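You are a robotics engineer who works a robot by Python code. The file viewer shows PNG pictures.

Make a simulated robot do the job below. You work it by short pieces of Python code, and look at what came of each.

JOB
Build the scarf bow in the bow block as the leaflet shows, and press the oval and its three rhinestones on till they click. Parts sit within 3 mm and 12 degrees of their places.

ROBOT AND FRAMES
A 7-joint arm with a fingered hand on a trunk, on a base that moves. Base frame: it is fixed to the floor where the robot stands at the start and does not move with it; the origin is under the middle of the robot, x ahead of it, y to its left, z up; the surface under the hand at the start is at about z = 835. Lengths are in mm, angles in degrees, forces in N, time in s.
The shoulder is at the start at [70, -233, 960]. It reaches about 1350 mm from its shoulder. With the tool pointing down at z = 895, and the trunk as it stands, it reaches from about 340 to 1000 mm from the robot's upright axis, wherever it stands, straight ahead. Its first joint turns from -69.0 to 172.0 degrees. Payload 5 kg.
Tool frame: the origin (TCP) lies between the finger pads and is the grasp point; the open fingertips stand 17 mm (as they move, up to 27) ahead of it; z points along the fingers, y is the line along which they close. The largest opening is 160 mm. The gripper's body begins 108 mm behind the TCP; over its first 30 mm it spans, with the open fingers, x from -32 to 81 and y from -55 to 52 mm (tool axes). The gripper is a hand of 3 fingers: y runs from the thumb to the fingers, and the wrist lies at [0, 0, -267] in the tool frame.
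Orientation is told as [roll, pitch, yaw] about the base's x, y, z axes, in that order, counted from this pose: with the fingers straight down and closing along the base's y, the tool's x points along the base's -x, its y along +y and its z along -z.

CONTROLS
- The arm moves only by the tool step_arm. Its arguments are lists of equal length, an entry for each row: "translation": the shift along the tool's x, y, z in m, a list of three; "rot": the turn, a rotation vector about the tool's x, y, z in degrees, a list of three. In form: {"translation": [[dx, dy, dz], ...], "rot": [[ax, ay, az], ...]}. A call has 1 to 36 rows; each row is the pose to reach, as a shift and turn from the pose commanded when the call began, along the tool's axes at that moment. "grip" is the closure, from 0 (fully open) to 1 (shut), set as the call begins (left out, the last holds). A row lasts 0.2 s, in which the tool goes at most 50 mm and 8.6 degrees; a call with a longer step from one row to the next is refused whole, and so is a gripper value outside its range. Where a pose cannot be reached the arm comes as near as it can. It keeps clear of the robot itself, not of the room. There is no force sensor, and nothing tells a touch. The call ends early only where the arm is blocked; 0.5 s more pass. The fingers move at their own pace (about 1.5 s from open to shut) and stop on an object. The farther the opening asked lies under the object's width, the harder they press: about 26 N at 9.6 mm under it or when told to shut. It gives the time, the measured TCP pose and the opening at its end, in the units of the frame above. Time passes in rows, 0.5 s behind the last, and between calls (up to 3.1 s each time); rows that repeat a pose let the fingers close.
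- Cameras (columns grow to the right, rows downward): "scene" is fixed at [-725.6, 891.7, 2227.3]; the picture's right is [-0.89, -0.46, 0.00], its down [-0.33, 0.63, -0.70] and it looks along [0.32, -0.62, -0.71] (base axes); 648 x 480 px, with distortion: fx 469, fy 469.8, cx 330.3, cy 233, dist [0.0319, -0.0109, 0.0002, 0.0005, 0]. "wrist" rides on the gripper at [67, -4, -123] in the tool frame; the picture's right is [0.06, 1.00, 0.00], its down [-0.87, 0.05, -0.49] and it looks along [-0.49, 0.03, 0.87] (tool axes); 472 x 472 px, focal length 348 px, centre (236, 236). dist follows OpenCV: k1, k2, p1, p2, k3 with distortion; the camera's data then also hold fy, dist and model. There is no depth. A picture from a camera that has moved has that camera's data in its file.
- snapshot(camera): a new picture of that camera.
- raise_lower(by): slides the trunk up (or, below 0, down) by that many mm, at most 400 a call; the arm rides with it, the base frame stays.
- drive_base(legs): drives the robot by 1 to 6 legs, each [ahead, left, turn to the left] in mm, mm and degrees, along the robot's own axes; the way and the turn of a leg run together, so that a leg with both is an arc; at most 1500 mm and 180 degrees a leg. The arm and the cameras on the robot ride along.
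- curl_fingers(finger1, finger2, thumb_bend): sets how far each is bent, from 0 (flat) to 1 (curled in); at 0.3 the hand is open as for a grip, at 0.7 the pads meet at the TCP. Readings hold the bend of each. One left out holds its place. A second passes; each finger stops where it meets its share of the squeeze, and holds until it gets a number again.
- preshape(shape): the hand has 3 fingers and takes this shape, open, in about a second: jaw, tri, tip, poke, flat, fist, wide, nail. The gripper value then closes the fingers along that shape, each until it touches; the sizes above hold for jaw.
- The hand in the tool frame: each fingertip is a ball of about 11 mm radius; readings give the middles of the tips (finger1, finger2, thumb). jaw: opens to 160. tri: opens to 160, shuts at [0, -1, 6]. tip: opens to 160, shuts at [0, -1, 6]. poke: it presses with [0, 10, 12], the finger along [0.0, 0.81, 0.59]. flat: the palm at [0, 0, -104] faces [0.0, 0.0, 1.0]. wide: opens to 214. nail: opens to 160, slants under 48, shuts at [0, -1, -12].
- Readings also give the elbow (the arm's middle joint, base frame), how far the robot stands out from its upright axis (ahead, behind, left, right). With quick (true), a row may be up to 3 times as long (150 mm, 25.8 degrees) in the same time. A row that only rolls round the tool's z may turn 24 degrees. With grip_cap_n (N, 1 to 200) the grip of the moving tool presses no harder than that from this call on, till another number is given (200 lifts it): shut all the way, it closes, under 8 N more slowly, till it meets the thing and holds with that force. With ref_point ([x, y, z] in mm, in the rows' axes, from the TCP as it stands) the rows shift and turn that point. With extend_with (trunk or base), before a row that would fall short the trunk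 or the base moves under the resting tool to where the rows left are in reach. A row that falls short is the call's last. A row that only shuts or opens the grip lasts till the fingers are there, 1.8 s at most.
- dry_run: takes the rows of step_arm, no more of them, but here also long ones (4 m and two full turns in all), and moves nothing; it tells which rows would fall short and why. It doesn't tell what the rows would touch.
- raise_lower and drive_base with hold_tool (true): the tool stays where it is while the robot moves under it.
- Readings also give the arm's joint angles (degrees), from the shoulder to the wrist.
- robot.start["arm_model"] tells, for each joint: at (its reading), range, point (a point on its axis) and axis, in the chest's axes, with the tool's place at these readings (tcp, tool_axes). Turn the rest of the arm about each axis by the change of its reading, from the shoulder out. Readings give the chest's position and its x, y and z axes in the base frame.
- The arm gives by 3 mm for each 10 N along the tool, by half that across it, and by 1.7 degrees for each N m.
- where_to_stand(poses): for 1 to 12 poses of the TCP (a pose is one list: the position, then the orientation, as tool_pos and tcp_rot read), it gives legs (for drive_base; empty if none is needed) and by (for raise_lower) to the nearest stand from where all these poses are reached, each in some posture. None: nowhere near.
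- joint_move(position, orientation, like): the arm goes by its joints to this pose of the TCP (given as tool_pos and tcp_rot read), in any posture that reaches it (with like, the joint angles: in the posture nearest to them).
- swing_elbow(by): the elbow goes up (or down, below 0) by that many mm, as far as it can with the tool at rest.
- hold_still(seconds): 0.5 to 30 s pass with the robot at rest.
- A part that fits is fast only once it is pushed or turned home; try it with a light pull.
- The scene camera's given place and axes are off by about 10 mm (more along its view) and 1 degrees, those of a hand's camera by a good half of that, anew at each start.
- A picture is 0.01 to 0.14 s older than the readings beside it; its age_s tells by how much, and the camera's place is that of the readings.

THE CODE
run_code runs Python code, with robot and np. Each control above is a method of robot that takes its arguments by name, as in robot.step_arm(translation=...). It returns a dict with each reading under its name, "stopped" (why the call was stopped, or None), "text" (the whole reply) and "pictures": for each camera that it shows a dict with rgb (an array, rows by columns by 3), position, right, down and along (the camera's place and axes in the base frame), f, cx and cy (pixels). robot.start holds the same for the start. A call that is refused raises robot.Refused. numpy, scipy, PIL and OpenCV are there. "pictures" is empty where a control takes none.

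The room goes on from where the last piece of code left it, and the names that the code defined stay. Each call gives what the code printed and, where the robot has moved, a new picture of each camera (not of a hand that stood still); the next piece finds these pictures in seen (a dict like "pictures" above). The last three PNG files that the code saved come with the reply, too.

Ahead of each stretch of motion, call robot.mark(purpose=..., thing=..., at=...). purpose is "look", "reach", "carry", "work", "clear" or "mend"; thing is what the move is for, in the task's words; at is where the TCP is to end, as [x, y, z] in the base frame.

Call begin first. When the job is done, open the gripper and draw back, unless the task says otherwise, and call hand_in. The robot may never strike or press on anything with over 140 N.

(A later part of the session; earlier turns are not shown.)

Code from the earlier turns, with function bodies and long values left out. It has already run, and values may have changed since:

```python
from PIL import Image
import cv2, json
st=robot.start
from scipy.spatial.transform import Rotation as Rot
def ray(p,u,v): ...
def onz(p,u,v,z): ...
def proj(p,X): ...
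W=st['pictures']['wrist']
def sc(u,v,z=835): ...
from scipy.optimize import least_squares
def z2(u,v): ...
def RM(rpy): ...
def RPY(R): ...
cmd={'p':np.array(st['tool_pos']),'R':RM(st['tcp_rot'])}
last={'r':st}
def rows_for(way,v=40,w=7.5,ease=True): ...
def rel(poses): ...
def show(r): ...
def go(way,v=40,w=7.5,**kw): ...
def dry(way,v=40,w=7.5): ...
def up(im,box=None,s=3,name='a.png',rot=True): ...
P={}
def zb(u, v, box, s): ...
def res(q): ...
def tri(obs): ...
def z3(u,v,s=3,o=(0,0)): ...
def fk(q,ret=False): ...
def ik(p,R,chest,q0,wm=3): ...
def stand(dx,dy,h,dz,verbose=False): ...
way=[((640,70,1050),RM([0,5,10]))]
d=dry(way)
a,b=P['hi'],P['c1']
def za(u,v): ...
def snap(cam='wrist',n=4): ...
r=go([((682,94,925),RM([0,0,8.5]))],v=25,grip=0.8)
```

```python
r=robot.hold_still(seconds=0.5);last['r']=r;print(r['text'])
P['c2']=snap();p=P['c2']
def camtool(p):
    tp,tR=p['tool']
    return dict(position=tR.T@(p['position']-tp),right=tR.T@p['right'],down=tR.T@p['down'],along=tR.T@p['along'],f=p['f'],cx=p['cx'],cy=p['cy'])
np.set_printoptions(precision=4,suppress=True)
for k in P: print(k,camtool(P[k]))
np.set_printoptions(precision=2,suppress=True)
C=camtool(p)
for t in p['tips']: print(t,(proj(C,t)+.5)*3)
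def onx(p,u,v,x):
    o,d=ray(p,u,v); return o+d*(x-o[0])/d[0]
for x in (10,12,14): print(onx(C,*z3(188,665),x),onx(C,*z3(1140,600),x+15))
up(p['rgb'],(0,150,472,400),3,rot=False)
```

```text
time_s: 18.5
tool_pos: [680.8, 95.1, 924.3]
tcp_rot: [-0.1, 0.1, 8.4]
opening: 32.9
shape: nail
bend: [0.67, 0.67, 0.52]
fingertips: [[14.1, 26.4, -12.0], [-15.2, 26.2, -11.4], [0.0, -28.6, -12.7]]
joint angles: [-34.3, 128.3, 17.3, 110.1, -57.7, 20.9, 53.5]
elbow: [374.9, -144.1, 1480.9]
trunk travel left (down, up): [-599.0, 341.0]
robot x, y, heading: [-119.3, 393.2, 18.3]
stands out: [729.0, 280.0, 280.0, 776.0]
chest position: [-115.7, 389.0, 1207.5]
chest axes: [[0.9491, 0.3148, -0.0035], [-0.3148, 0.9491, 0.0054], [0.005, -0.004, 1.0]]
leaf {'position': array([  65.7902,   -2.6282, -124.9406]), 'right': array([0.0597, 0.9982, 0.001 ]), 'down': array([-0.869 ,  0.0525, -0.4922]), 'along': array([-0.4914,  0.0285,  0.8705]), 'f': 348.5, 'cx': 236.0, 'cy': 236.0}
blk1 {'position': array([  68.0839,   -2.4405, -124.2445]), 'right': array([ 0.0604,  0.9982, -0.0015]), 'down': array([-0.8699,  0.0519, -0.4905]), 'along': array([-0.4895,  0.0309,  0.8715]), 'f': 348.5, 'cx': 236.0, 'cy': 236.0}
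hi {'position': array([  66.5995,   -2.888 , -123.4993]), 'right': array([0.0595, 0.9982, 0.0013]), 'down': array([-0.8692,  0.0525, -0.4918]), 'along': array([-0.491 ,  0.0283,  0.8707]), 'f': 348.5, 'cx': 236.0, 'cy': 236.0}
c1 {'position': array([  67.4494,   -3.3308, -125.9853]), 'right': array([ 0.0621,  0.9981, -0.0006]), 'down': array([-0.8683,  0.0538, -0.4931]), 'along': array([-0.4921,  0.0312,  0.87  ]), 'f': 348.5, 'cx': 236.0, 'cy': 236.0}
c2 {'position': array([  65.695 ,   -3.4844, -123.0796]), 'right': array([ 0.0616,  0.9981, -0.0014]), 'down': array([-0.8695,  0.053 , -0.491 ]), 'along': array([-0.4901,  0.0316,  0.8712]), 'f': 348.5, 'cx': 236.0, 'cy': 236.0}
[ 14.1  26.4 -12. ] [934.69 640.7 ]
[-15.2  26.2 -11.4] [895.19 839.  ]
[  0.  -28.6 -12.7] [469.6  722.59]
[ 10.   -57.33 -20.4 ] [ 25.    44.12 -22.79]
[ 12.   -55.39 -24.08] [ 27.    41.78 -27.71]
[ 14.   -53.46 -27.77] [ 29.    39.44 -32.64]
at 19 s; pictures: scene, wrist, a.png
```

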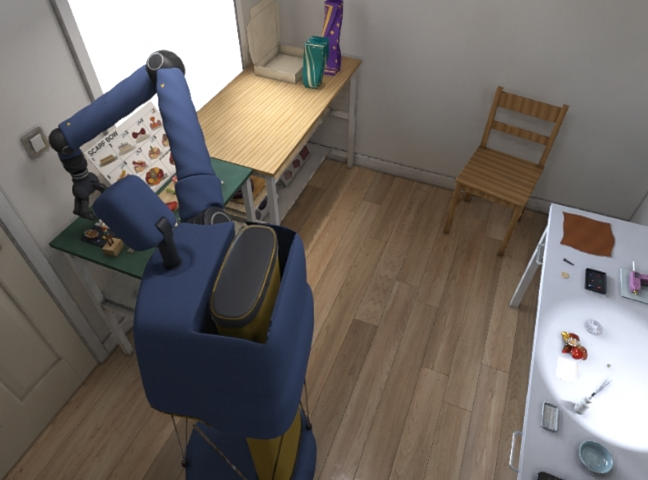

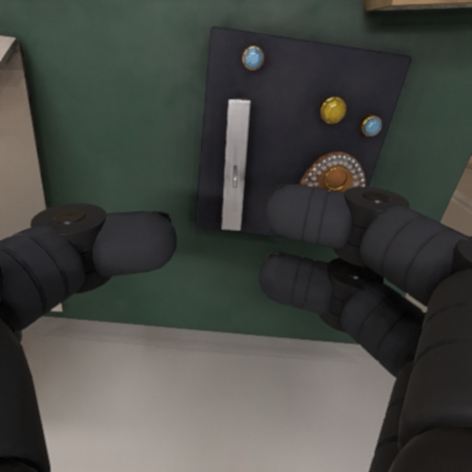

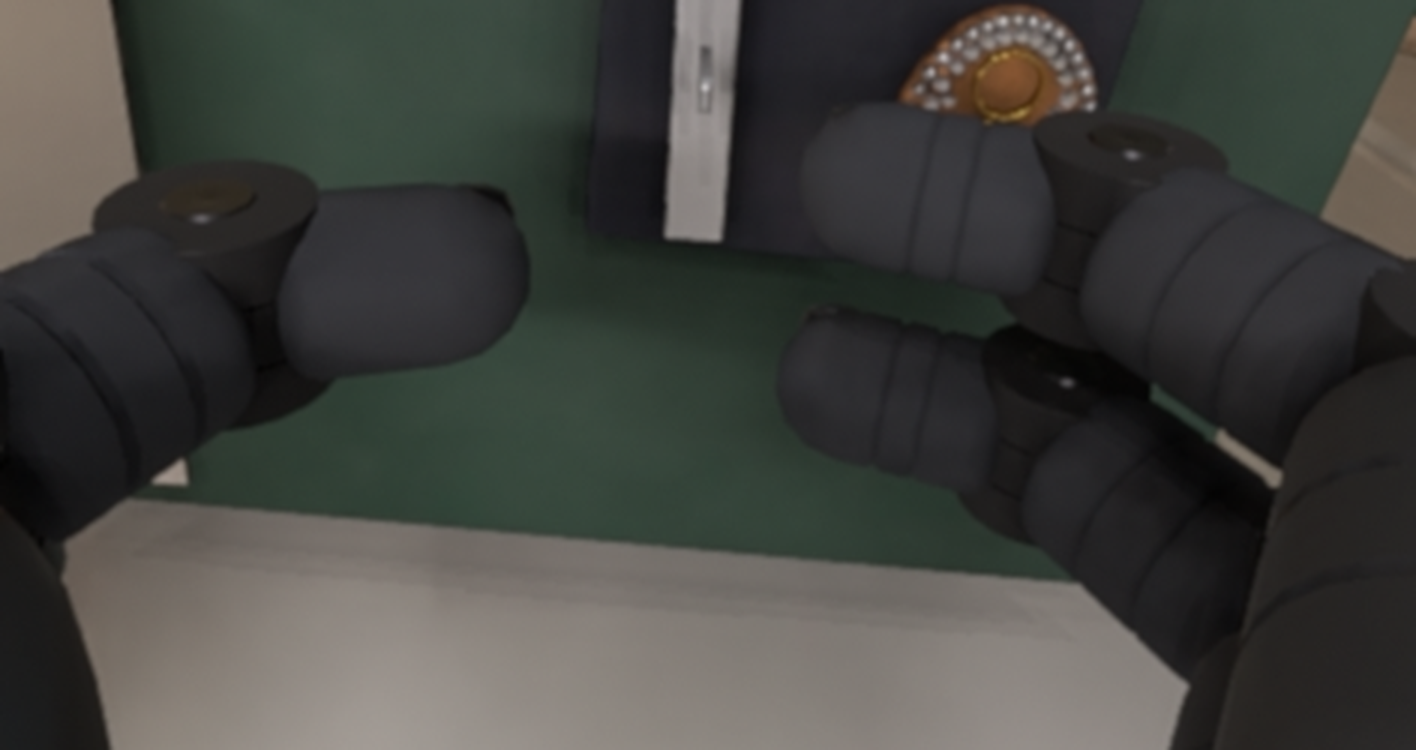

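```python
from scipy.ndimage import map_coordinates, gaussian_filter
from PIL import ImageDraw
def zoom(p,c,h=40,s=10,name='a.png',marks=(),gain=1.0,gamma=1.0,hy=None,save=True):
    hy=hy or h
    x0,y0=int(round(c[0]))-h,int(round(c[1]))-hy
    M=np.array([[1/s,0,x0+.5/s-.5],[0,1/s,y0+.5/s-.5]])
    im=cv2.warpAffine(p['rgb'].astype(np.float32),M,(2*h*s,2*hy*s),flags=cv2.INTER_CUBIC|cv2.WARP_INVERSE_MAP)
    im=(np.clip(im*gain/255,0,1)**gamma*255).astype(np.uint8)
    I=Image.fromarray(im);D=ImageDraw.Draw(I)
    st_=10 if h>20 else 5
    for x in range(-(-x0//st_)*st_,x0+2*h,st_):
        X=(x-x0+.5)*s-.5;D.line([X,0,X,8],fill=(255,255,0));D.text((X+2,8),str(x),fill=(255,255,0))
    for y in range(-(-y0//st_)*st_,y0+2*hy,st_):
        Y=(y-y0+.5)*s-.5;D.line([0,Y,8,Y],fill=(255,255,0));D.text((10,Y-5),str(y),fill=(255,255,0))
    for m in marks:
        X,Y=(m[0]-x0+.5)*s-.5,(m[1]-y0+.5)*s-.5
        col=m[2] if len(m)>2 else (0,255,255)
        D.ellipse([X-1.5,Y-1.5,X+1.5,Y+1.5],fill=col)
    if save: I.save(name);print(name,'origin',(x0,y0),'scale',s)
    return I
def edge(p,pts,nrm,w=2.5,sign=0,chan=None,sig=0.6):
    img=p['rgb'].astype(float)
    ts=np.arange(-w,w+.01,.1);out=[];stg=[]
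    if chan is not None: chs=[gaussian_filter(img@np.array(chan,float),sig)]
    else: chs=[gaussian_filter(img[...,c],sig) for c in range(3)]
    pts=np.array(pts,float);nrm=np.array(nrm,float)
    xy=pts[:,None,:]+ts[None,:,None]*nrm[:,None,:]
    pr=np.array([map_coordinates(c,[xy[...,1],xy[...,0]],order=3,mode='nearest') for c in chs])
    g=np.gradient(pr,.1,axis=2)
    sc_=np.sqrt((g**2).sum(0)) if sign==0 else sign*g.sum(0)
    k=sc_.argmax(1);ok=(k>0)&(k<len(ts)-1)
    return pts+ts[k][:,None]*nrm, np.where(ok,sc_.max(1),0)
def fitline(p,a,b,w=2.5,t=(.12,.88),**kw):
    a,b=np.array(a,float),np.array(b,float)
    for it in range(2):
        L=np.linalg.norm(b-a);d=(b-a)/L;n=np.array([-d[1],d[0]])
        pts=a+np.linspace(t[0],t[1],max(6,int(L)))[:,None]*(b-a)
        q,s=edge(p,pts,np.tile(n,(len(pts),1)),w if it==0 else 1.5,**kw);q=q[s>0.3*np.median(s)]
        vx,vy,x0,y0=cv2.fitLine(q.astype(np.float32),cv2.DIST_HUBER,0.2,.001,.001).ravel()
        d=np.array([vx,vy]);o=np.array([x0,y0])
        a,b=o+d*((a-o)@d),o+d*((b-o)@d)
    return np.cross([*a,1],[*b,1])
def quad(p,cs,**kw):
    L=[fitline(p,cs[i],cs[(i+1)%4],**kw) for i in range(4)]
    o=[np.cross(L[i-1],L[i]) for i in range(4)]
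    return np.array([x[:2]/x[2] for x in o])
def arc(p,c,r,a0=0,a1=360,w=3,n=60,**kw):
    a=np.radians(np.linspace(a0,a1,n,endpoint=False));nr=np.c_[np.cos(a),np.sin(a)]
    q,s=edge(p,np.array(c)+nr*r,nr,w,**kw)
    return q[s>0.35*np.median(s)]
def ell(p,c,r,**kw):
    q=arc(p,c,r,**kw);e=cv2.fitEllipse(q.astype(np.float32));return np.array(e[0]),e[1],q
p=P['c2']
th=arc(p,(145.5,242),31,-25,100,chan=[-1,2,-1],sign=1)
f1=arc(p,(296,211),28,105,230,w=3)
f2=arc(p,(284,277),25,95,220,chan=[-1,2,-1],sign=1)
zoom(p,(220,245),110,6,'a.png',[*th,*f1,*f2],gain=2,hy=70)
OB={}
def ob(v,n,uv): OB.setdefault(n,{})[v]=np.array(uv,float)
mk={}
for v,cs in [('hi',[za(235,808),za(301,815),za(277,1138),za(219,1130)]),('c1',[z3(737,461),z3(775,461),z3(749,694),z3(713,693)]),('c2',[z3(686,298),z3(751,301),z3(722,691),z3(666,688)])]:
    q=quad(P[v],cs,w=1.5);mk[v]=list(q);print(v,q.tolist())
    for i in range(4): ob(v,'clip%d'%i,q[i])
for v,cs in [('c1',[z3(713,342),z3(1048,398),z3(957,729),z3(661,692)]),('c2',[z3(634,79),z3(1235,171),z3(1075,735),z3(586,685)])]:
    pass
zoom(P['c2'],(310,105),110,6,'b.png',mk['c2'],gain=1.5,hy=100)
```

```text
a.png origin (110, 175) scale 6
hi [[33.23937374398704, 235.12931073613007], [42.20685298826253, 236.7239174486055], [39.43871809386444, 282.2474946986245], [30.932243286642223, 280.4878129486994]]
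c1 [[244.62293220320103, 152.72642345999947], [258.1266315127117, 152.85101015593517], [249.19867261919651, 231.39014276367507], [236.91610843795542, 230.32583682996446]]
c2 [[227.85921661279792, 98.41139485876236], [250.01040985508314, 99.97454745150625], [240.31267116392002, 230.4037302712277], [220.90802745519574, 228.9543348145087]]
b.png origin (200, 5) scale 6
at 19 s; pictures: a.png, b.png
```

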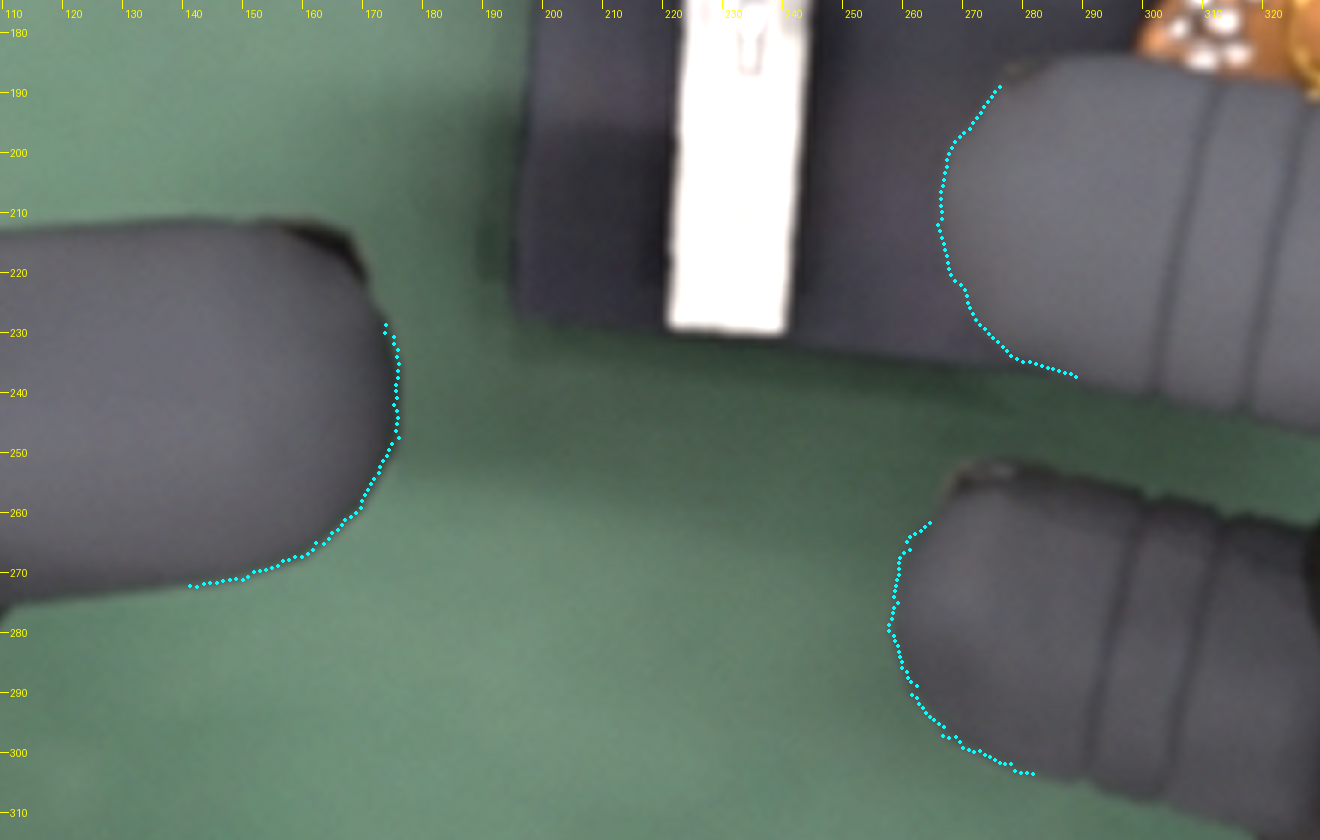

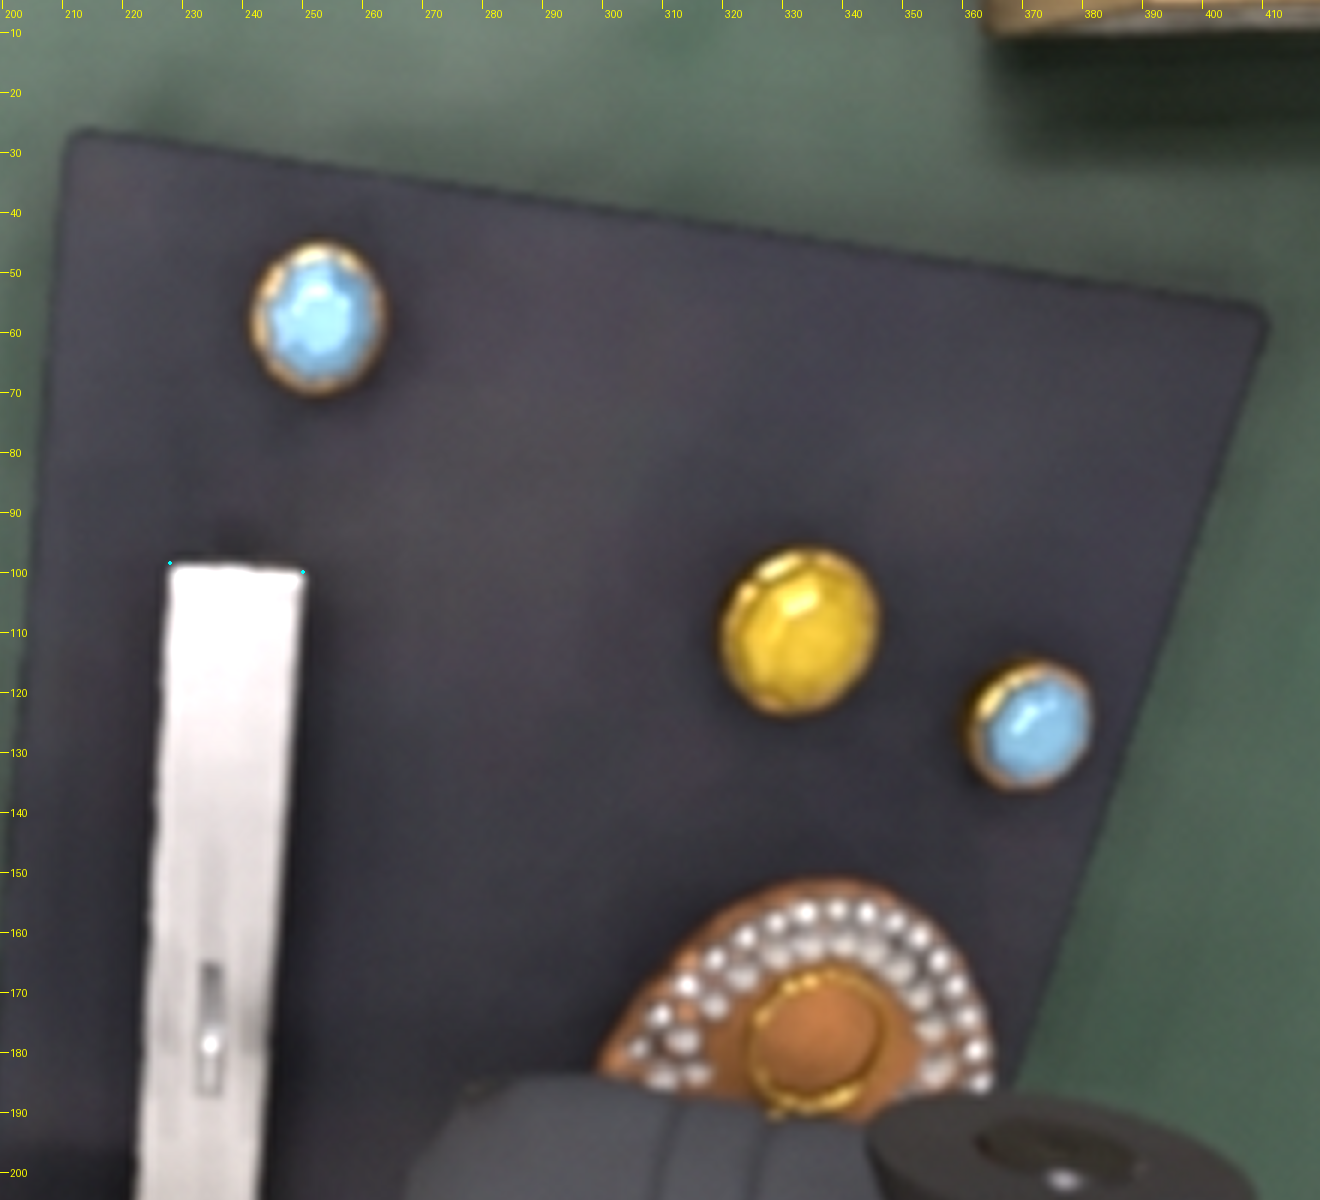

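```python
P['W']=dict(W);P['W']['tool']=(np.array(st['tool_pos']),RM(st['tcp_rot']))
for v,n,c,r_ in [('c2','b1',(252.7,57.7),12),('c2','y',(333,110),13.5),('c2','b2',(371.3,125.4),10.5),('c1','b1',z3(780,396),6),('c1','y',z3(916,482),7.5),('c1','b2',z3(984,510),6),('hi','b1',za(304,734),4.3),('hi','y',za(513,875),5),('hi','b2',za(614,922),4.2)]:
    e=ell(P[v],c,r_,w=1.8,chan=[1,1,1],sign=-1);ob(v,n,e[0]);print(v,n,e[0],e[1])
for n,d in dict(matA={'c2':(210.8,25.8),'c1':z3(713,342)},matB={'c2':(411.6,56.3),'c1':z3(1048,398),'hi':za(718,775)},
   leafBL={'c1':z3(381,351),'c2':z3(47,112)},leafRear={'c1':z3(376,863),'c2':z3(186,934)},
   pb1={'hi':za(521,517),'c1':z3(1013,158)},pb2={'hi':za(823,550),'c1':z3(1241,156)},pb3={'hi':za(815,757),'c1':z3(1209,333)},pb4={'c1':z3(996,337),'c2':z3(1173,26)},
   tabc={'hi':(116,346),'c1':z3(1036,961)},leafBR={'W':(357.5,257.5),'leaf':z3(229,128)},woodc={'leaf':z3(378,63),'blk1':z3(140,1040)},
   grid1={'leaf':z3(722,175),'blk1':z3(485,1106)},grid2={'leaf':z3(1185,196),'blk1':z3(954,1090)},gtip={'leaf':z3(1081,54),'blk1':z3(806,997)}).items():
    for v,uv in d.items(): ob(v,n,uv)
Cs=[camtool(P[k]) for k in P]
CR0=Rot.from_matrix([np.array([c['right'],c['down'],c['along']]).T for c in Cs]).mean().as_matrix()
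CP0=np.array([66.8,-3.6,-123.4])
FT=[('th',th,np.array([0.2,-28.3,-12.2]),11.5),('f1',f1,np.array([14.7,26.3,-11.9]),10),('f2',f2,np.array([-15,26.3,-11.7]),10)]
def prior(v):
    p=P[v];tp,tR=p['tool']
    Rc=np.array([p['right'],p['down'],p['along']]).T@CR0.T
    Rm=Rot.from_matrix([tR,Rc]).mean().as_matrix()
    return (tp+p['position']-Rm@CP0)/2,Rm
def mkcam(tp,tR,m):
    R=tR@CR0@Rot.from_rotvec(np.radians(m[3:6])).as_matrix()
    return dict(position=tp+tR@(CP0+m[:3]),right=R[:,0],down=R[:,1],along=R[:,2],f=348.5*(1+m[6]/100),cx=235.5,cy=235.5)
EST={};XS={};MNT={'m':np.zeros(7)}
def bundle(extra=None,sp=0.8,sr=0.12,verbose=True):
    names=[n for n in OB if len(OB[n])>1];vs=sorted({v for n in names for v in OB[n]})
    pr={v:prior(v) for v in vs}
    X0=[XS[n] if n in XS else tri([(mkcam(*pr[v],MNT['m']),uv) for v,uv in OB[n].items()])[0] for n in names]
    x0=np.r_[MNT['m'],np.zeros(6*len(vs)),np.ravel(X0),[f[3] for f in FT]]
    def unp(x):
        m=x[:7];d=x[7:7+6*len(vs)].reshape(-1,6);X=x[7+6*len(vs):-3].reshape(-1,3)
        T={v:(pr[v][0]+d[i,:3],Rot.from_rotvec(np.radians(d[i,3:])).as_matrix()@pr[v][1]) for i,v in enumerate(vs)}
        return m,d,X,T
    def f(x,rep=False):
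        m,d,X,T=unp(x);cams={v:mkcam(*T[v],m) for v in vs}
        r=[m[:3]/5,m[3:6]/.7,m[6:]/.1,d[:,:3].ravel()/sp,d[:,3:].ravel()/sr]
        for n,Xn in zip(names,X):
            es={v:proj(cams[v],Xn)-uv for v,uv in OB[n].items()}
            r+=[e/.35 for e in es.values()]
            if rep and (verbose==2 or max(np.abs(e).max() for e in es.values())>0.8): print(n,Xn,{v:np.round(e,1).tolist() for v,e in es.items()})
        c=mkcam(np.zeros(3),np.eye(3),m)
        for (n,q,ct,r0),rr in zip(FT,x[-3:]):
            D=c['along']+np.outer((q[:,0]-c['cx'])/c['f'],c['right'])+np.outer((q[:,1]-c['cy'])/c['f'],c['down']);D/=np.linalg.norm(D,axis=1)[:,None]
            e=np.linalg.norm(np.cross(D,ct-c['position']),axis=1)-rr
            r+=[e/(0.4*np.sqrt(len(e)/2))]
            if rep: print(n,'r',round(rr,2),'mean',e.mean().round(2),'sd',e.std().round(2))
        r+=[[(x[-1]-x[-2])/.05]]
        if extra: r+=[extra(dict(zip(names,X)),T)]
        return np.concatenate(r)
    s=least_squares(f,x0,loss='soft_l1',f_scale=2)
    m,d,X,T=unp(s.x);MNT['m']=m;EST.update(T);XS.update(dict(zip(names,X)))
    cov=np.linalg.inv(s.jac.T@s.jac);print('mount',m,'+-',np.sqrt(np.diag(cov))[:7],'cost',s.cost)
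    if verbose: f(s.x,True)
    for v in vs[-30:]:
        if verbose and 'cmd' in P[v]: print(v,'est-cmd',T[v][0]-P[v]['cmd'][0],Rot.from_matrix(T[v][1]@P[v]['cmd'][1].T).as_rotvec(degrees=True))
def cam(v): return mkcam(*(EST[v] if v in EST else prior(v)),MNT['m'])
def CT(): return mkcam(np.zeros(3),np.eye(3),MNT['m'])
bundle(verbose=2)
```

```text
c2 b1 [252.58  57.64] (21.310928344726562, 24.091394424438477)
c2 y [332.82 109.83] (24.23674964904785, 28.130102157592773)
c2 b2 [371.34 125.69] (18.307416915893555, 21.932004928588867)
c1 b1 [259.71 131.15] (10.83480453491211, 12.765013694763184)
c1 y [305.2  160.01] (14.191919326782227, 15.209952354431152)
c1 b2 [327.9  169.54] (10.931349754333496, 11.773797988891602)
hi b1 [ 42.89 224.33] (6.412232398986816, 7.514997482299805)
hi y [ 72.86 244.55] (8.192631721496582, 9.847199440002441)
hi b2 [ 87.2  251.55] (6.324459552764893, 7.078166961669922)
mount [ 1.08  4.8  -2.31 -0.07  0.39  0.31 -0.  ] +- [1.09 0.76 1.6  0.23 0.19 0.15 0.1 ] cost 21.83042359056931
clip0 [642.07  89.53 850.15] {'hi': [0.1, 0.3], 'c1': [0.3, -0.1], 'c2': [-0.2, -0.0]}
clip1 [640.53 101.8  847.78] {'hi': [0.0, -0.1], 'c1': [-0.4, 0.7], 'c2': [0.2, -0.3]}
clip2 [720.64 113.7  848.93] {'hi': [-0.0, -0.3], 'c1': [0.0, 0.1], 'c2': [0.0, 0.0]}
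clip3 [721.6  100.84 850.18] {'hi': [0.1, -0.2], 'c1': [0.1, -0.1], 'c2': [-0.1, 0.2]}
b1 [620.29  98.4  846.87] {'c2': [0.0, -0.1], 'c1': [-0.0, 0.1], 'hi': [0.0, 0.0]}
y [636.47 148.46 846.06] {'c2': [0.0, 0.0], 'c1': [0.0, 0.2], 'hi': [-0.1, -0.5]}
b2 [640.09 172.78 846.71] {'c2': [0.0, 0.0], 'c1': [-0.0, 0.1], 'hi': [-0.0, -0.3]}
matA [610.66  74.41 840.77] {'c2': [0.2, -0.1], 'c1': [-0.3, 0.2]}
matB [602.13 183.92 836.67] {'c2': [-0.2, 0.1], 'c1': [0.4, -0.5], 'hi': [-0.1, 0.5]}
leafBL [636.98 -25.8  838.  ] {'c1': [0.1, -0.2], 'c2': [-0.0, 0.1]}
leafRear [825.97  -7.9  838.49] {'c1': [-0.1, -0.2], 'c2': [0.1, 0.1]}
pb1 [544.82 140.2  872.17] {'hi': [-0.0, -0.1], 'c1': [0.0, 0.0]}
pb2 [530.05 199.46 870.54] {'hi': [0.1, 0.3], 'c1': [-0.1, -0.1]}
pb3 [573.48 209.64 871.61] {'hi': [-0.1, -0.3], 'c1': [0.1, 0.2]}
pb4 [588.31 152.22 868.01] {'c1': [-0.0, -0.0], 'c2': [0.0, 0.0]}
tabc [817.93 263.05 829.62] {'hi': [-0.0, 1.2], 'c1': [-0.0, -0.5]}
leafBR [ 675.6  -443.86  839.07] {'W': [-0.0, 0.1], 'leaf': [0.0, -0.1]}
woodc [ 650.42 -394.22  837.82] {'leaf': [-0.0, -0.0], 'blk1': [0.0, 0.0]}
grid1 [ 668.31 -284.54  841.49] {'leaf': [0.1, 0.1], 'blk1': [-0.1, -0.1]}
grid2 [ 653.66 -132.48  843.67] {'leaf': [-0.2, -0.2], 'blk1': [0.2, 0.1]}
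gtip [ 616.08 -185.2   849.72] {'leaf': [0.1, 0.0], 'blk1': [-0.1, -0.0]}
th r 12.05 mean -0.0 sd 0.15
f1 r 9.8 mean -0.12 sd 0.2
f2 r 9.81 mean 0.12 sd 0.2
blk1 est-cmd [ 3.43  1.96 -0.81] [ 0.09 -0.07  0.21]
c1 est-cmd [-2.1   1.26  1.9 ] [-0.42  0.22 -0.04]
c2 est-cmd [-0.8   1.13 -0.54] [-0.13  0.07 -0.01]
leaf est-cmd [-1.04  1.15  1.62] [ 0.11 -0.04 -0.08]
at 19 s; pictures: none, as the robot has not moved
```

```python
C=CT()
for x in (4,6,8,10): print(x,onx(C,168.5,213.5,x),onx(C,269,252,x-15),onx(C,278,186,x+15))
for x in (11,12,13): print(onx(C,*z3(207,450+198),x),onx(C,*z3(1128,450+143),x+14))
c=cam('c2')
for z in (849,865,870,875): print(z,onz(c,234.7,165,z),onz(c,234.5,178.5,z),onz(c,234.3,187,z))
zoom(P['c2'],(235,176),20,24,'a.png')
zoom(P['hi'],(35,260),20,24,'b.png')
```

```text
4 [  4.   -21.3    2.87] [-11.    21.42   0.81] [19.   21.76  1.34]
6 [  6.   -20.59  -1.15] [-9.   20.91 -2.4 ] [21.   20.92 -3.86]
8 [  8.   -19.89  -5.18] [-7.   20.4  -5.61] [23.   20.08 -9.06]
10 [ 10.   -19.18  -9.21] [-5.   19.88 -8.81] [ 25.    19.24 -14.25]
[ 11.   -52.38 -16.75] [ 25.    51.04 -19.84]
[ 12.   -51.44 -18.66] [ 26.    49.88 -22.3 ]
[ 13.   -50.5  -20.58] [ 27.    48.71 -24.77]
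849 [677.92 100.96 849.  ] [686.21 102.57 849.  ] [691.62 103.58 849.  ]
865 [672.84  99.81 865.  ] [680.48 101.3  865.  ] [685.45 102.22 865.  ]
870 [671.25  99.45 870.  ] [678.68 100.9  870.  ] [683.52 101.8  870.  ]
875 [669.67  99.1  875.  ] [676.89 100.5  875.  ] [681.6  101.38 875.  ]
a.png origin (215, 156) scale 24
b.png origin (15, 240) scale 24
at 19 s; pictures: a.png, b.png
```

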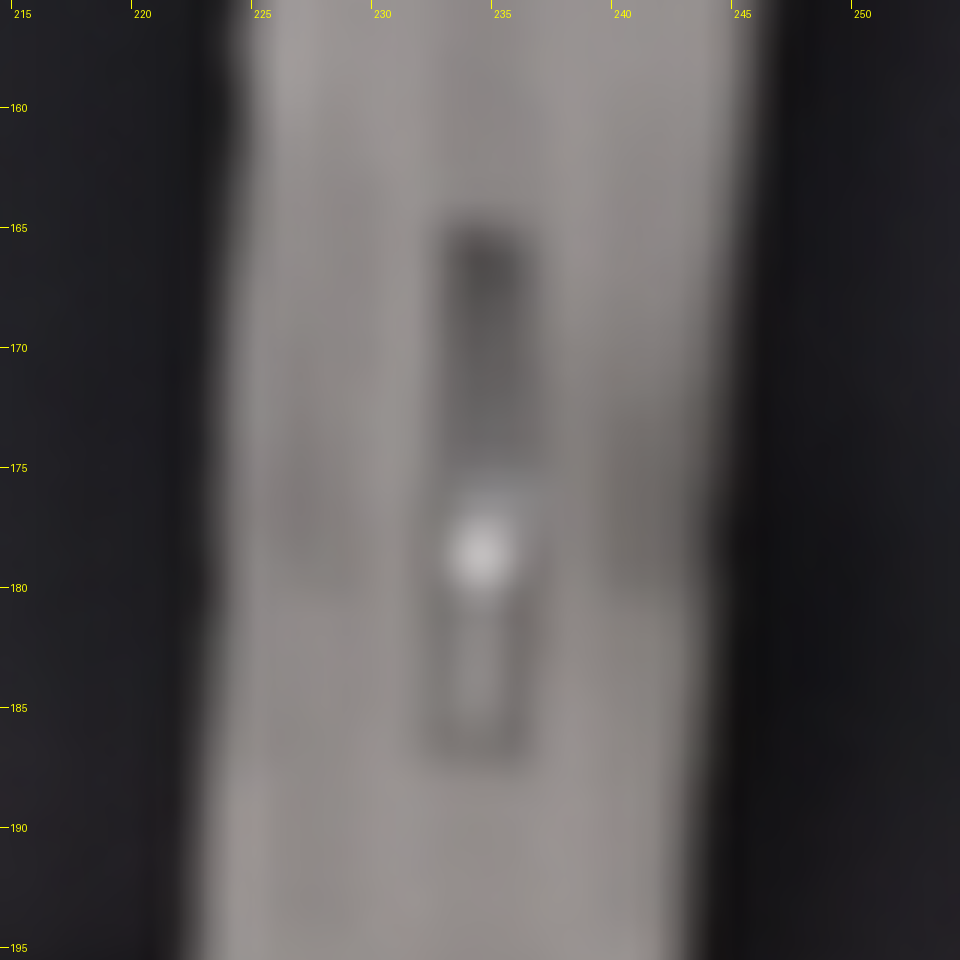

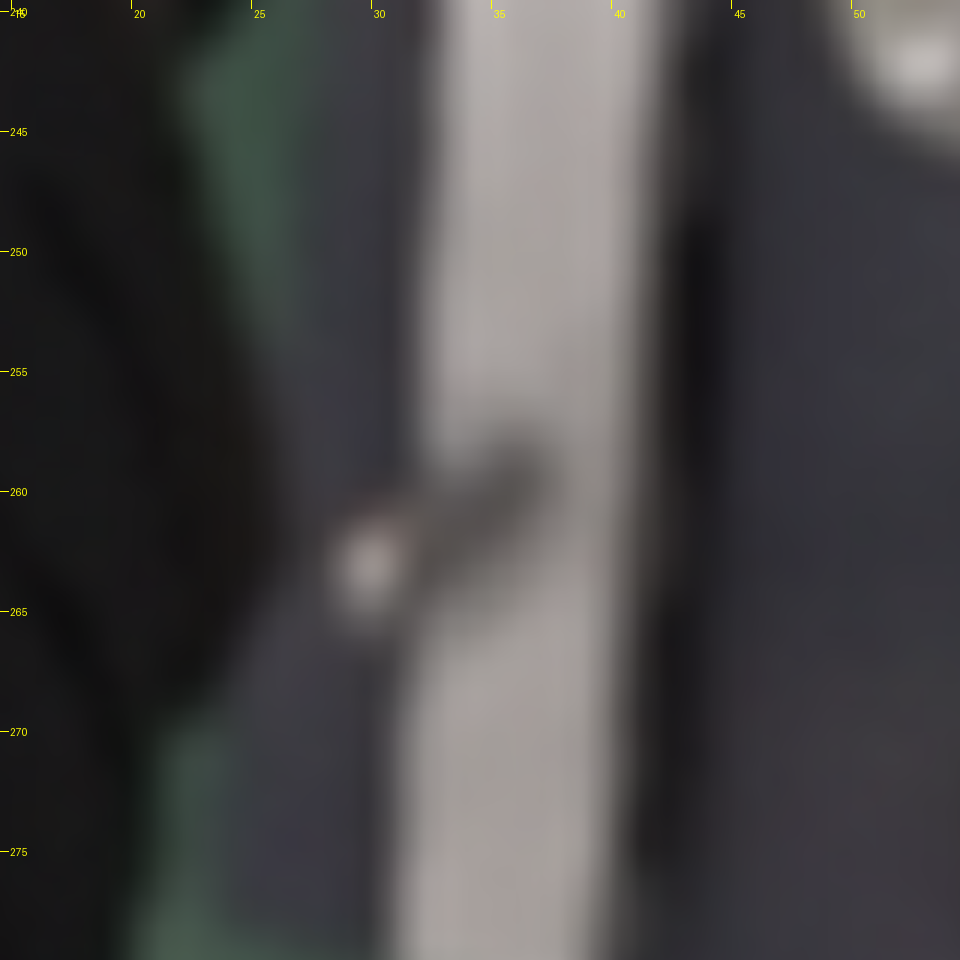

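```python
robot.mark(purpose="reach",thing="clip",at=[682,101,900])
r=go([((681.8,100.5,925),RM([0,0,8.5]))])
r=robot.preshape(shape='tip');print(r['fingertips'],r['stopped'])
r=go([((681.8,100.5,925),RM([0,0,8.5])),((681.8,100.5,895),RM([0,0,8.5]),5)],grip=0.84)
print(r['text'])
P['c3']=snap(); up(P['c3']['rgb'],None,3,rot=False)
```

```text
t 19.3 pos [681.2, 101.9, 925.6] rot [-0.2, 0.1, 8.4] open 32.4 stopped None | cmd [681.8 100.5 925. ] [0.  0.  8.5]
[[13.6, 88.8, 7.3], [-14.1, 89.2, 7.3], [0.7, -87.9, 6.1]] None
t 24.8 pos [680.3, 102.5, 897.1] rot [-0.1, 0.1, 8.5] open 25.7 stopped None | cmd [681.8 100.5 895. ] [0.  0.  8.5]
time_s: 24.8
tool_pos: [680.3, 102.5, 897.1]
tcp_rot: [-0.1, 0.1, 8.5]
opening: 25.7
shape: tip
bend: [0.64, 0.64, 0.64]
fingertips: [[15.6, 23.2, 6.2], [-14.8, 22.7, 6.5], [0.0, -24.6, 5.3]]
joint angles: [-37.2, 128.3, 17.7, 110.4, -55.8, 18.8, 54.6]
elbow: [390.0, -140.6, 1471.7]
joints allow a turn about the tool's z of: [120.0, -230.0]
trunk travel left (down, up): [-599.0, 341.0]
robot x, y, heading: [-119.3, 393.2, 18.4]
stands out: [730.0, 280.0, 280.0, 776.0]
chest position: [-115.6, 389.0, 1207.5]
chest axes: [[0.9491, 0.3148, -0.0036], [-0.3148, 0.9491, 0.0054], [0.0051, -0.004, 1.0]]
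at 25 s; pictures: scene, wrist, a.png
```

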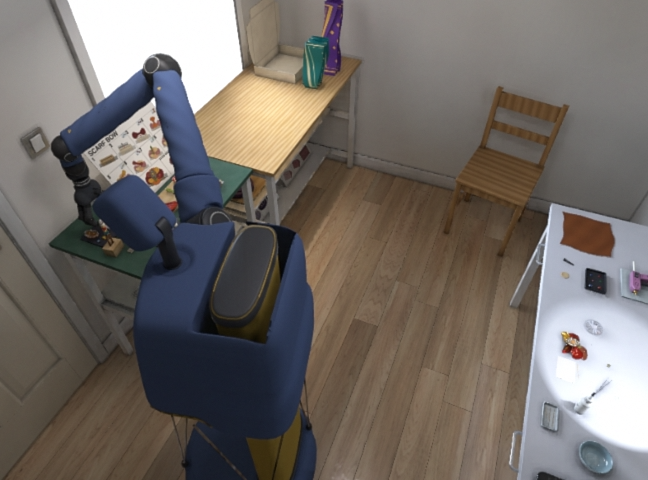

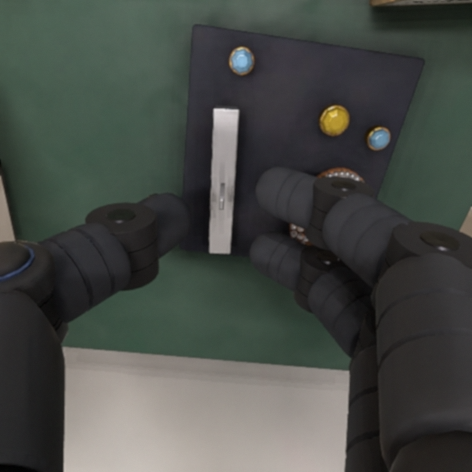

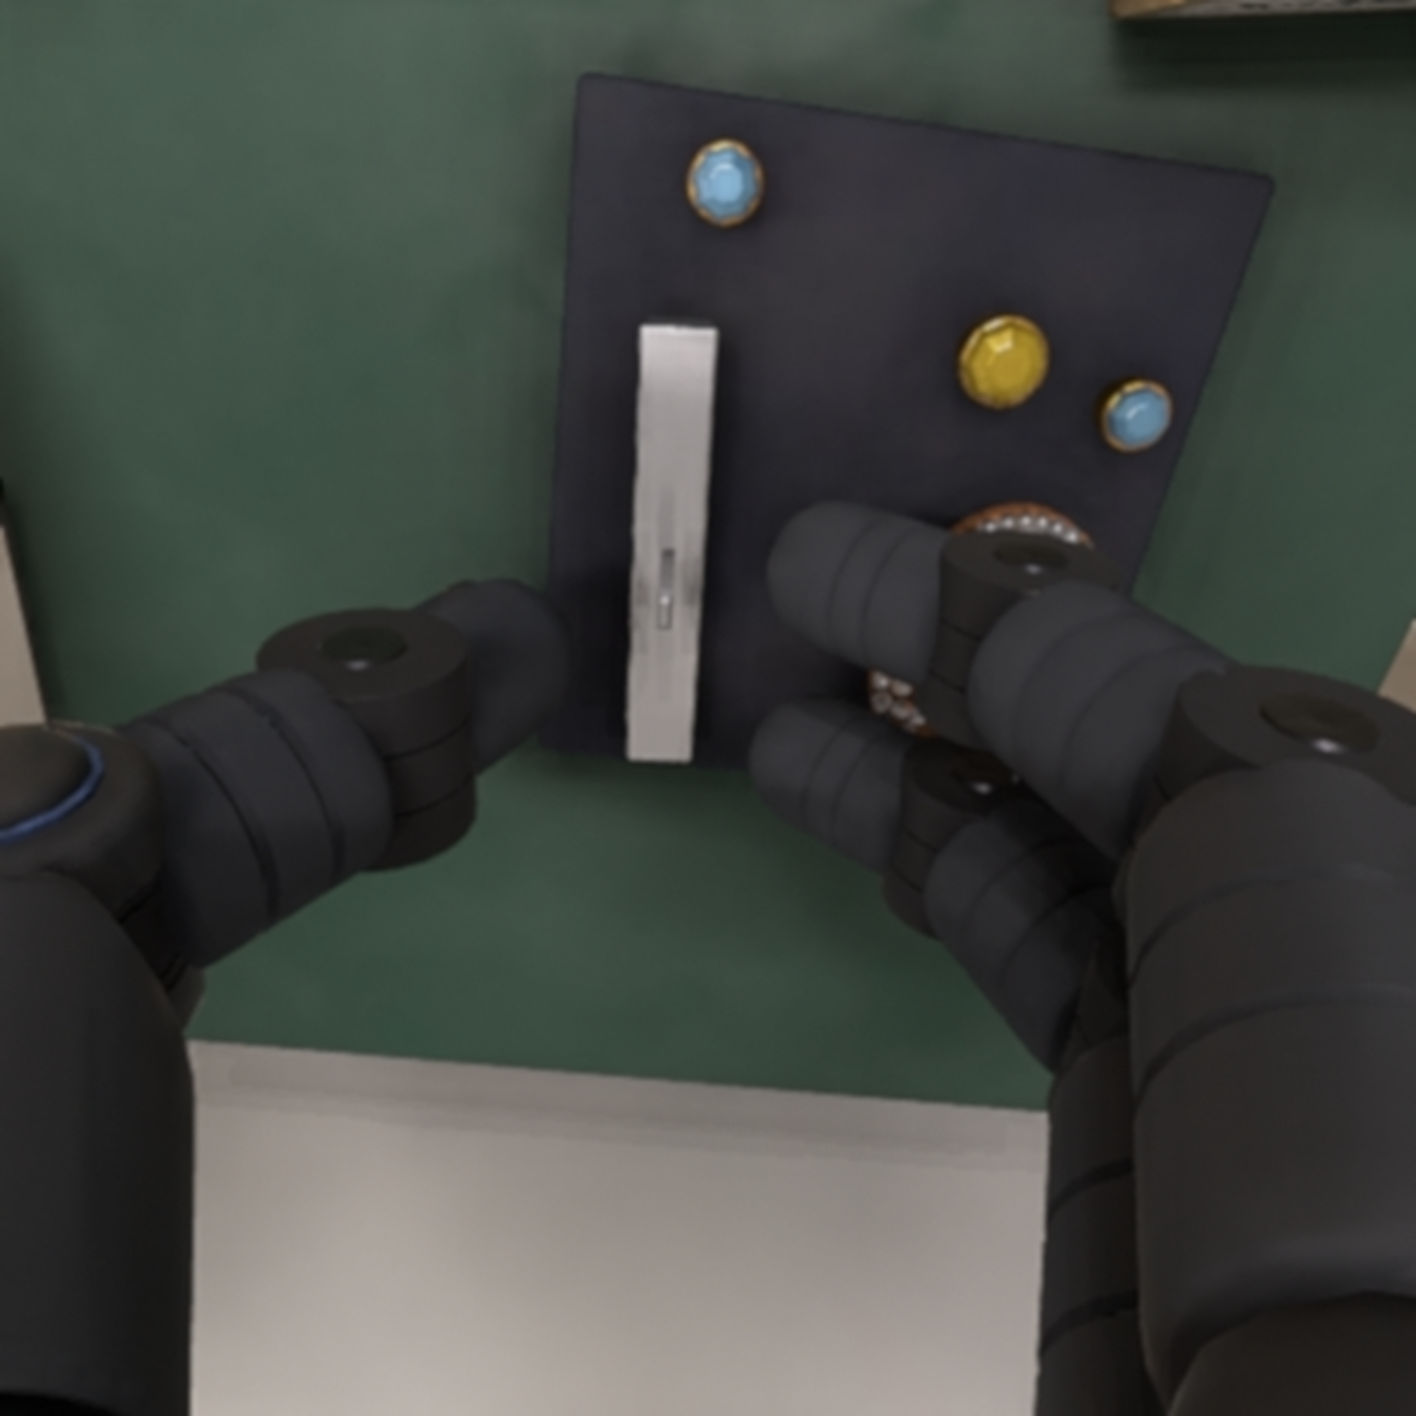

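```python
v='c3'
q=quad(P[v],[z3(640,325),z3(717,327),z3(692,762),z3(627,759)],w=1.5)
for i in range(4): ob(v,'clip%d'%i,q[i])
for n,c,r_ in [('b1',z3(725,183),13.3),('y',z3(1003,362),15),('b2',z3(1136,415),11.8)]:
    ob(v,n,ell(P[v],c,r_,w=2.2,chan=[1,1,1],sign=-1)[0])
ob(v,'matA',z3(581,72));ob(v,'matB',z3(1275,176))
bundle(verbose=2)
cc=np.mean([XS['clip%d'%i] for i in range(4)],0);d=XS['clip2']+XS['clip3']-XS['clip0']-XS['clip1']
print(cc,np.degrees(np.arctan2(d[1],d[0])),EST[v][1].T@(cc-EST[v][0]))
zoom(P[v],(222,196),20,24,'a.png');zoom(P[v],(226,112),20,24,'b.png',gain=1.5,gamma=.7)
```

```text
mount [ 1.28  4.75 -2.24 -0.16  0.41  0.31 -0.01] +- [1.08 0.73 1.59 0.2  0.17 0.15 0.1 ] cost 25.150566605352914
clip0 [642.3   89.95 851.06] {'hi': [0.2, 0.3], 'c1': [0.4, 0.0], 'c2': [-0.2, 0.0], 'c3': [-0.1, -0.1]}
clip1 [640.85 102.04 848.64] {'hi': [-0.0, -0.0], 'c1': [-0.6, 0.8], 'c2': [-0.0, -0.1], 'c3': [0.3, -0.2]}
clip2 [720.68 114.01 849.77] {'hi': [0.1, -0.3], 'c1': [-0.0, 0.0], 'c2': [-0.1, -0.1], 'c3': [0.1, 0.2]}
clip3 [721.52 101.16 851.52] {'hi': [-0.0, -0.2], 'c1': [0.2, -0.1], 'c2': [-0.2, 0.3], 'c3': [0.1, -0.1]}
b1 [620.56  98.75 847.71] {'c2': [0.0, -0.1], 'c1': [-0.0, 0.2], 'hi': [0.1, 0.0], 'c3': [-0.0, -0.0]}
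y [636.68 148.7  846.92] {'c2': [0.0, 0.0], 'c1': [0.0, 0.2], 'hi': [-0.1, -0.5], 'c3': [0.0, 0.0]}
b2 [640.28 173.   847.7 ] {'c2': [0.1, 0.1], 'c1': [0.0, 0.2], 'hi': [-0.1, -0.3], 'c3': [-0.1, -0.1]}
matA [610.95  74.83 839.85] {'c2': [0.4, -0.0], 'c1': [-0.3, 0.0], 'c3': [-0.2, -0.0]}
matB [602.29 184.08 837.55] {'c2': [-0.2, -0.2], 'c1': [0.4, -0.6], 'hi': [-0.1, 0.4], 'c3': [-0.0, 0.3]}
leafBL [637.3  -25.31 838.45] {'c1': [0.1, -0.2], 'c2': [-0.0, 0.1]}
leafRear [826.18  -7.38 839.11] {'c1': [-0.1, -0.2], 'c2': [0.1, 0.1]}
pb1 [545.15 140.43 872.83] {'hi': [-0.0, -0.1], 'c1': [0.0, 0.0]}
pb2 [530.39 199.62 871.18] {'hi': [0.1, 0.3], 'c1': [-0.1, -0.1]}
pb3 [573.75 209.78 872.33] {'hi': [-0.1, -0.3], 'c1': [0.1, 0.2]}
pb4 [588.57 152.49 868.6 ] {'c1': [0.0, 0.0], 'c2': [-0.0, -0.0]}
tabc [817.81 263.14 830.89] {'hi': [-0.0, 1.2], 'c1': [-0.0, -0.5]}
leafBR [ 675.9  -443.75  839.32] {'W': [-0.0, 0.1], 'leaf': [0.0, -0.1]}
woodc [ 650.72 -394.13  838.04] {'leaf': [-0.0, -0.0], 'blk1': [0.0, 0.0]}
grid1 [ 668.62 -284.47  841.72] {'leaf': [0.1, 0.1], 'blk1': [-0.1, -0.1]}
grid2 [ 654.   -132.38  843.85] {'leaf': [-0.2, -0.2], 'blk1': [0.2, 0.1]}
gtip [ 616.41 -185.12  849.83] {'leaf': [0.1, 0.0], 'blk1': [-0.1, -0.0]}
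th r 12.03 mean 0.0 sd 0.15
f1 r 9.81 mean -0.13 sd 0.21
f2 r 9.82 mean 0.13 sd 0.2
blk1 est-cmd [ 3.48  1.98 -0.85] [ 0.08 -0.08  0.21]
c1 est-cmd [-2.07  1.49  2.06] [-0.4   0.22 -0.03]
c2 est-cmd [-0.61  1.45 -0.12] [-0.1   0.08  0.01]
c3 est-cmd [-1.69  1.34  1.36] [-0.1   0.07 -0.  ]
leaf est-cmd [-1.06  1.13  1.68] [ 0.11 -0.04 -0.09]
[681.34 101.79 850.25] 8.29282910516437 [-1.28 -0.17 46.11]
a.png origin (202, 176) scale 24
b.png origin (206, 92) scale 24
at 25 s; pictures: a.png, b.png
```

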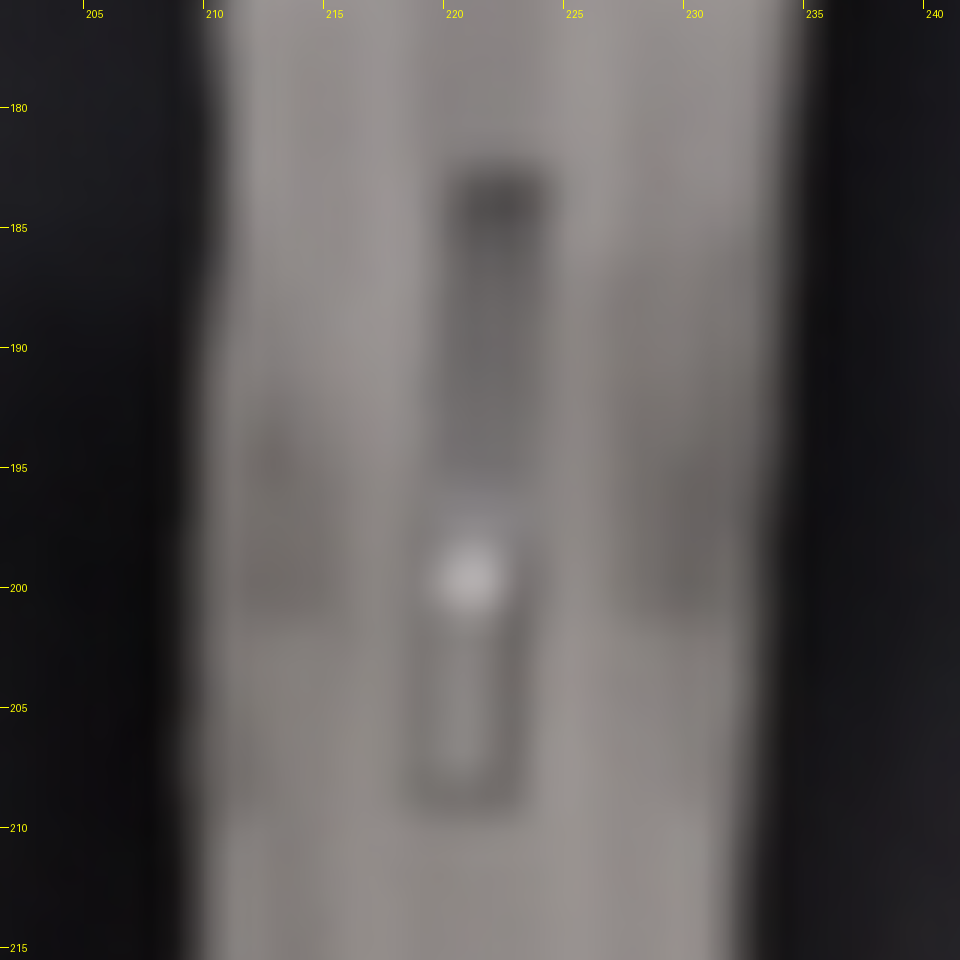

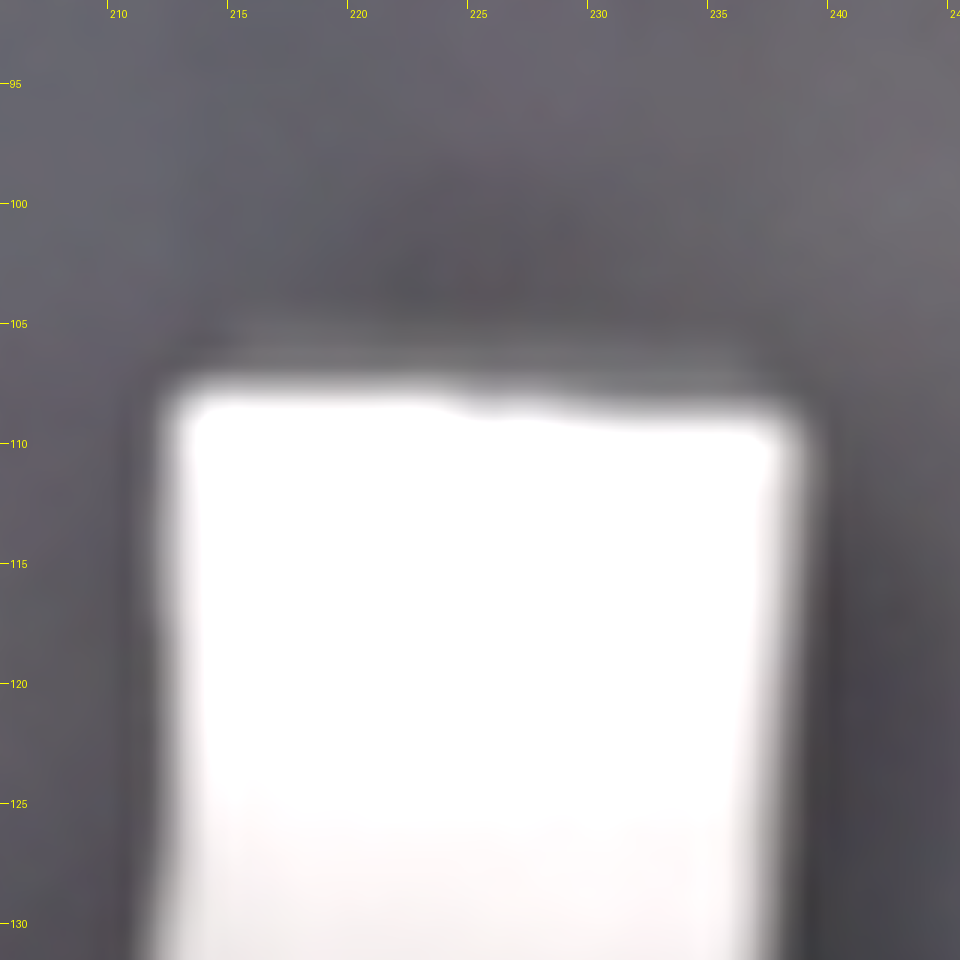

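```python
e=ell(P['c2'],(335.5,178),9.5,w=2,chan=[0,1,-1],sign=1);print(e[:2])
def z9(u,v): return z3(u,v,9,(210,100))
print(tri([(cam('c2'),(335.3,178)),(cam('c1'),z9(877,893)),(cam('hi'),za(503,1037))]))
print(tri([(cam('c2'),(343.8,156.8)),(cam('c3'),z3(1038,522))]))
def ortho(v,c,z,h=35,s=12,yaw=0,gain=1,name=None,camo=None):
    # top view: x up, y left
    cm=camo or cam(v);n=int(2*h*s);g=(np.arange(n)+.5)/s-h
    A,B=np.meshgrid(-g,-g,indexing='ij');cy,sy=np.cos(np.radians(yaw)),np.sin(np.radians(yaw))
    X=np.stack([c[0]+A*cy-B*sy,c[1]+A*sy+B*cy,np.full_like(A,z)],-1)-cm['position']
    d=X@cm['along'];u=cm['cx']+cm['f']*(X@cm['right'])/d;w=cm['cy']+cm['f']*(X@cm['down'])/d
    im=cv2.remap(P[v]['rgb'],u.astype(np.float32),w.astype(np.float32),cv2.INTER_CUBIC)
    im=np.clip(im*float(gain),0,255).astype(np.uint8)
    I=Image.fromarray(im);D=ImageDraw.Draw(I)
    for k in range(-int(h//5)*5,int(h//5)*5+1,5):
        t=(h-k)*s;D.line([t,0,t,6],fill=(255,255,0));D.line([0,t,6,t],fill=(255,255,0));D.text((t+2,6),str(k),fill=(255,255,0));D.text((8,t-5),str(k),fill=(255,255,0))
    D.line([n/2-6,n/2,n/2+6,n/2],fill=(0,255,255));D.line([n/2,n/2-6,n/2,n/2+6],fill=(0,255,255))
    if name: I.save(name)
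    return I
def sheet(ims,name='a.png',cols=None):
    cols=cols or len(ims);w=max(i.width for i in ims);h=max(i.height for i in ims)
    Z=Image.new('RGB',(w*cols,h*(-(-len(ims)//cols))))
    for k,i in enumerate(ims): Z.paste(i,(w*(k%cols),h*(k//cols)))
    Z.save(name)
sheet([ortho(v,(686,160),854,36,9,8.3,1.4) for v in ('hi','c1','c2','c3')],cols=2)
```

```text
(array([336.22, 177.97]), (16.70665168762207, 20.272537231445312))
(array([670.68, 159.28, 859.01]), [array([ 0.05, -0.27]), array([0.06, 0.46]), array([-0.03, -0.19])])
(array([658.99, 160.95, 855.04]), [array([-0.43,  0.07]), array([ 0.5 , -0.08])])
at 25 s; pictures: a.png
```

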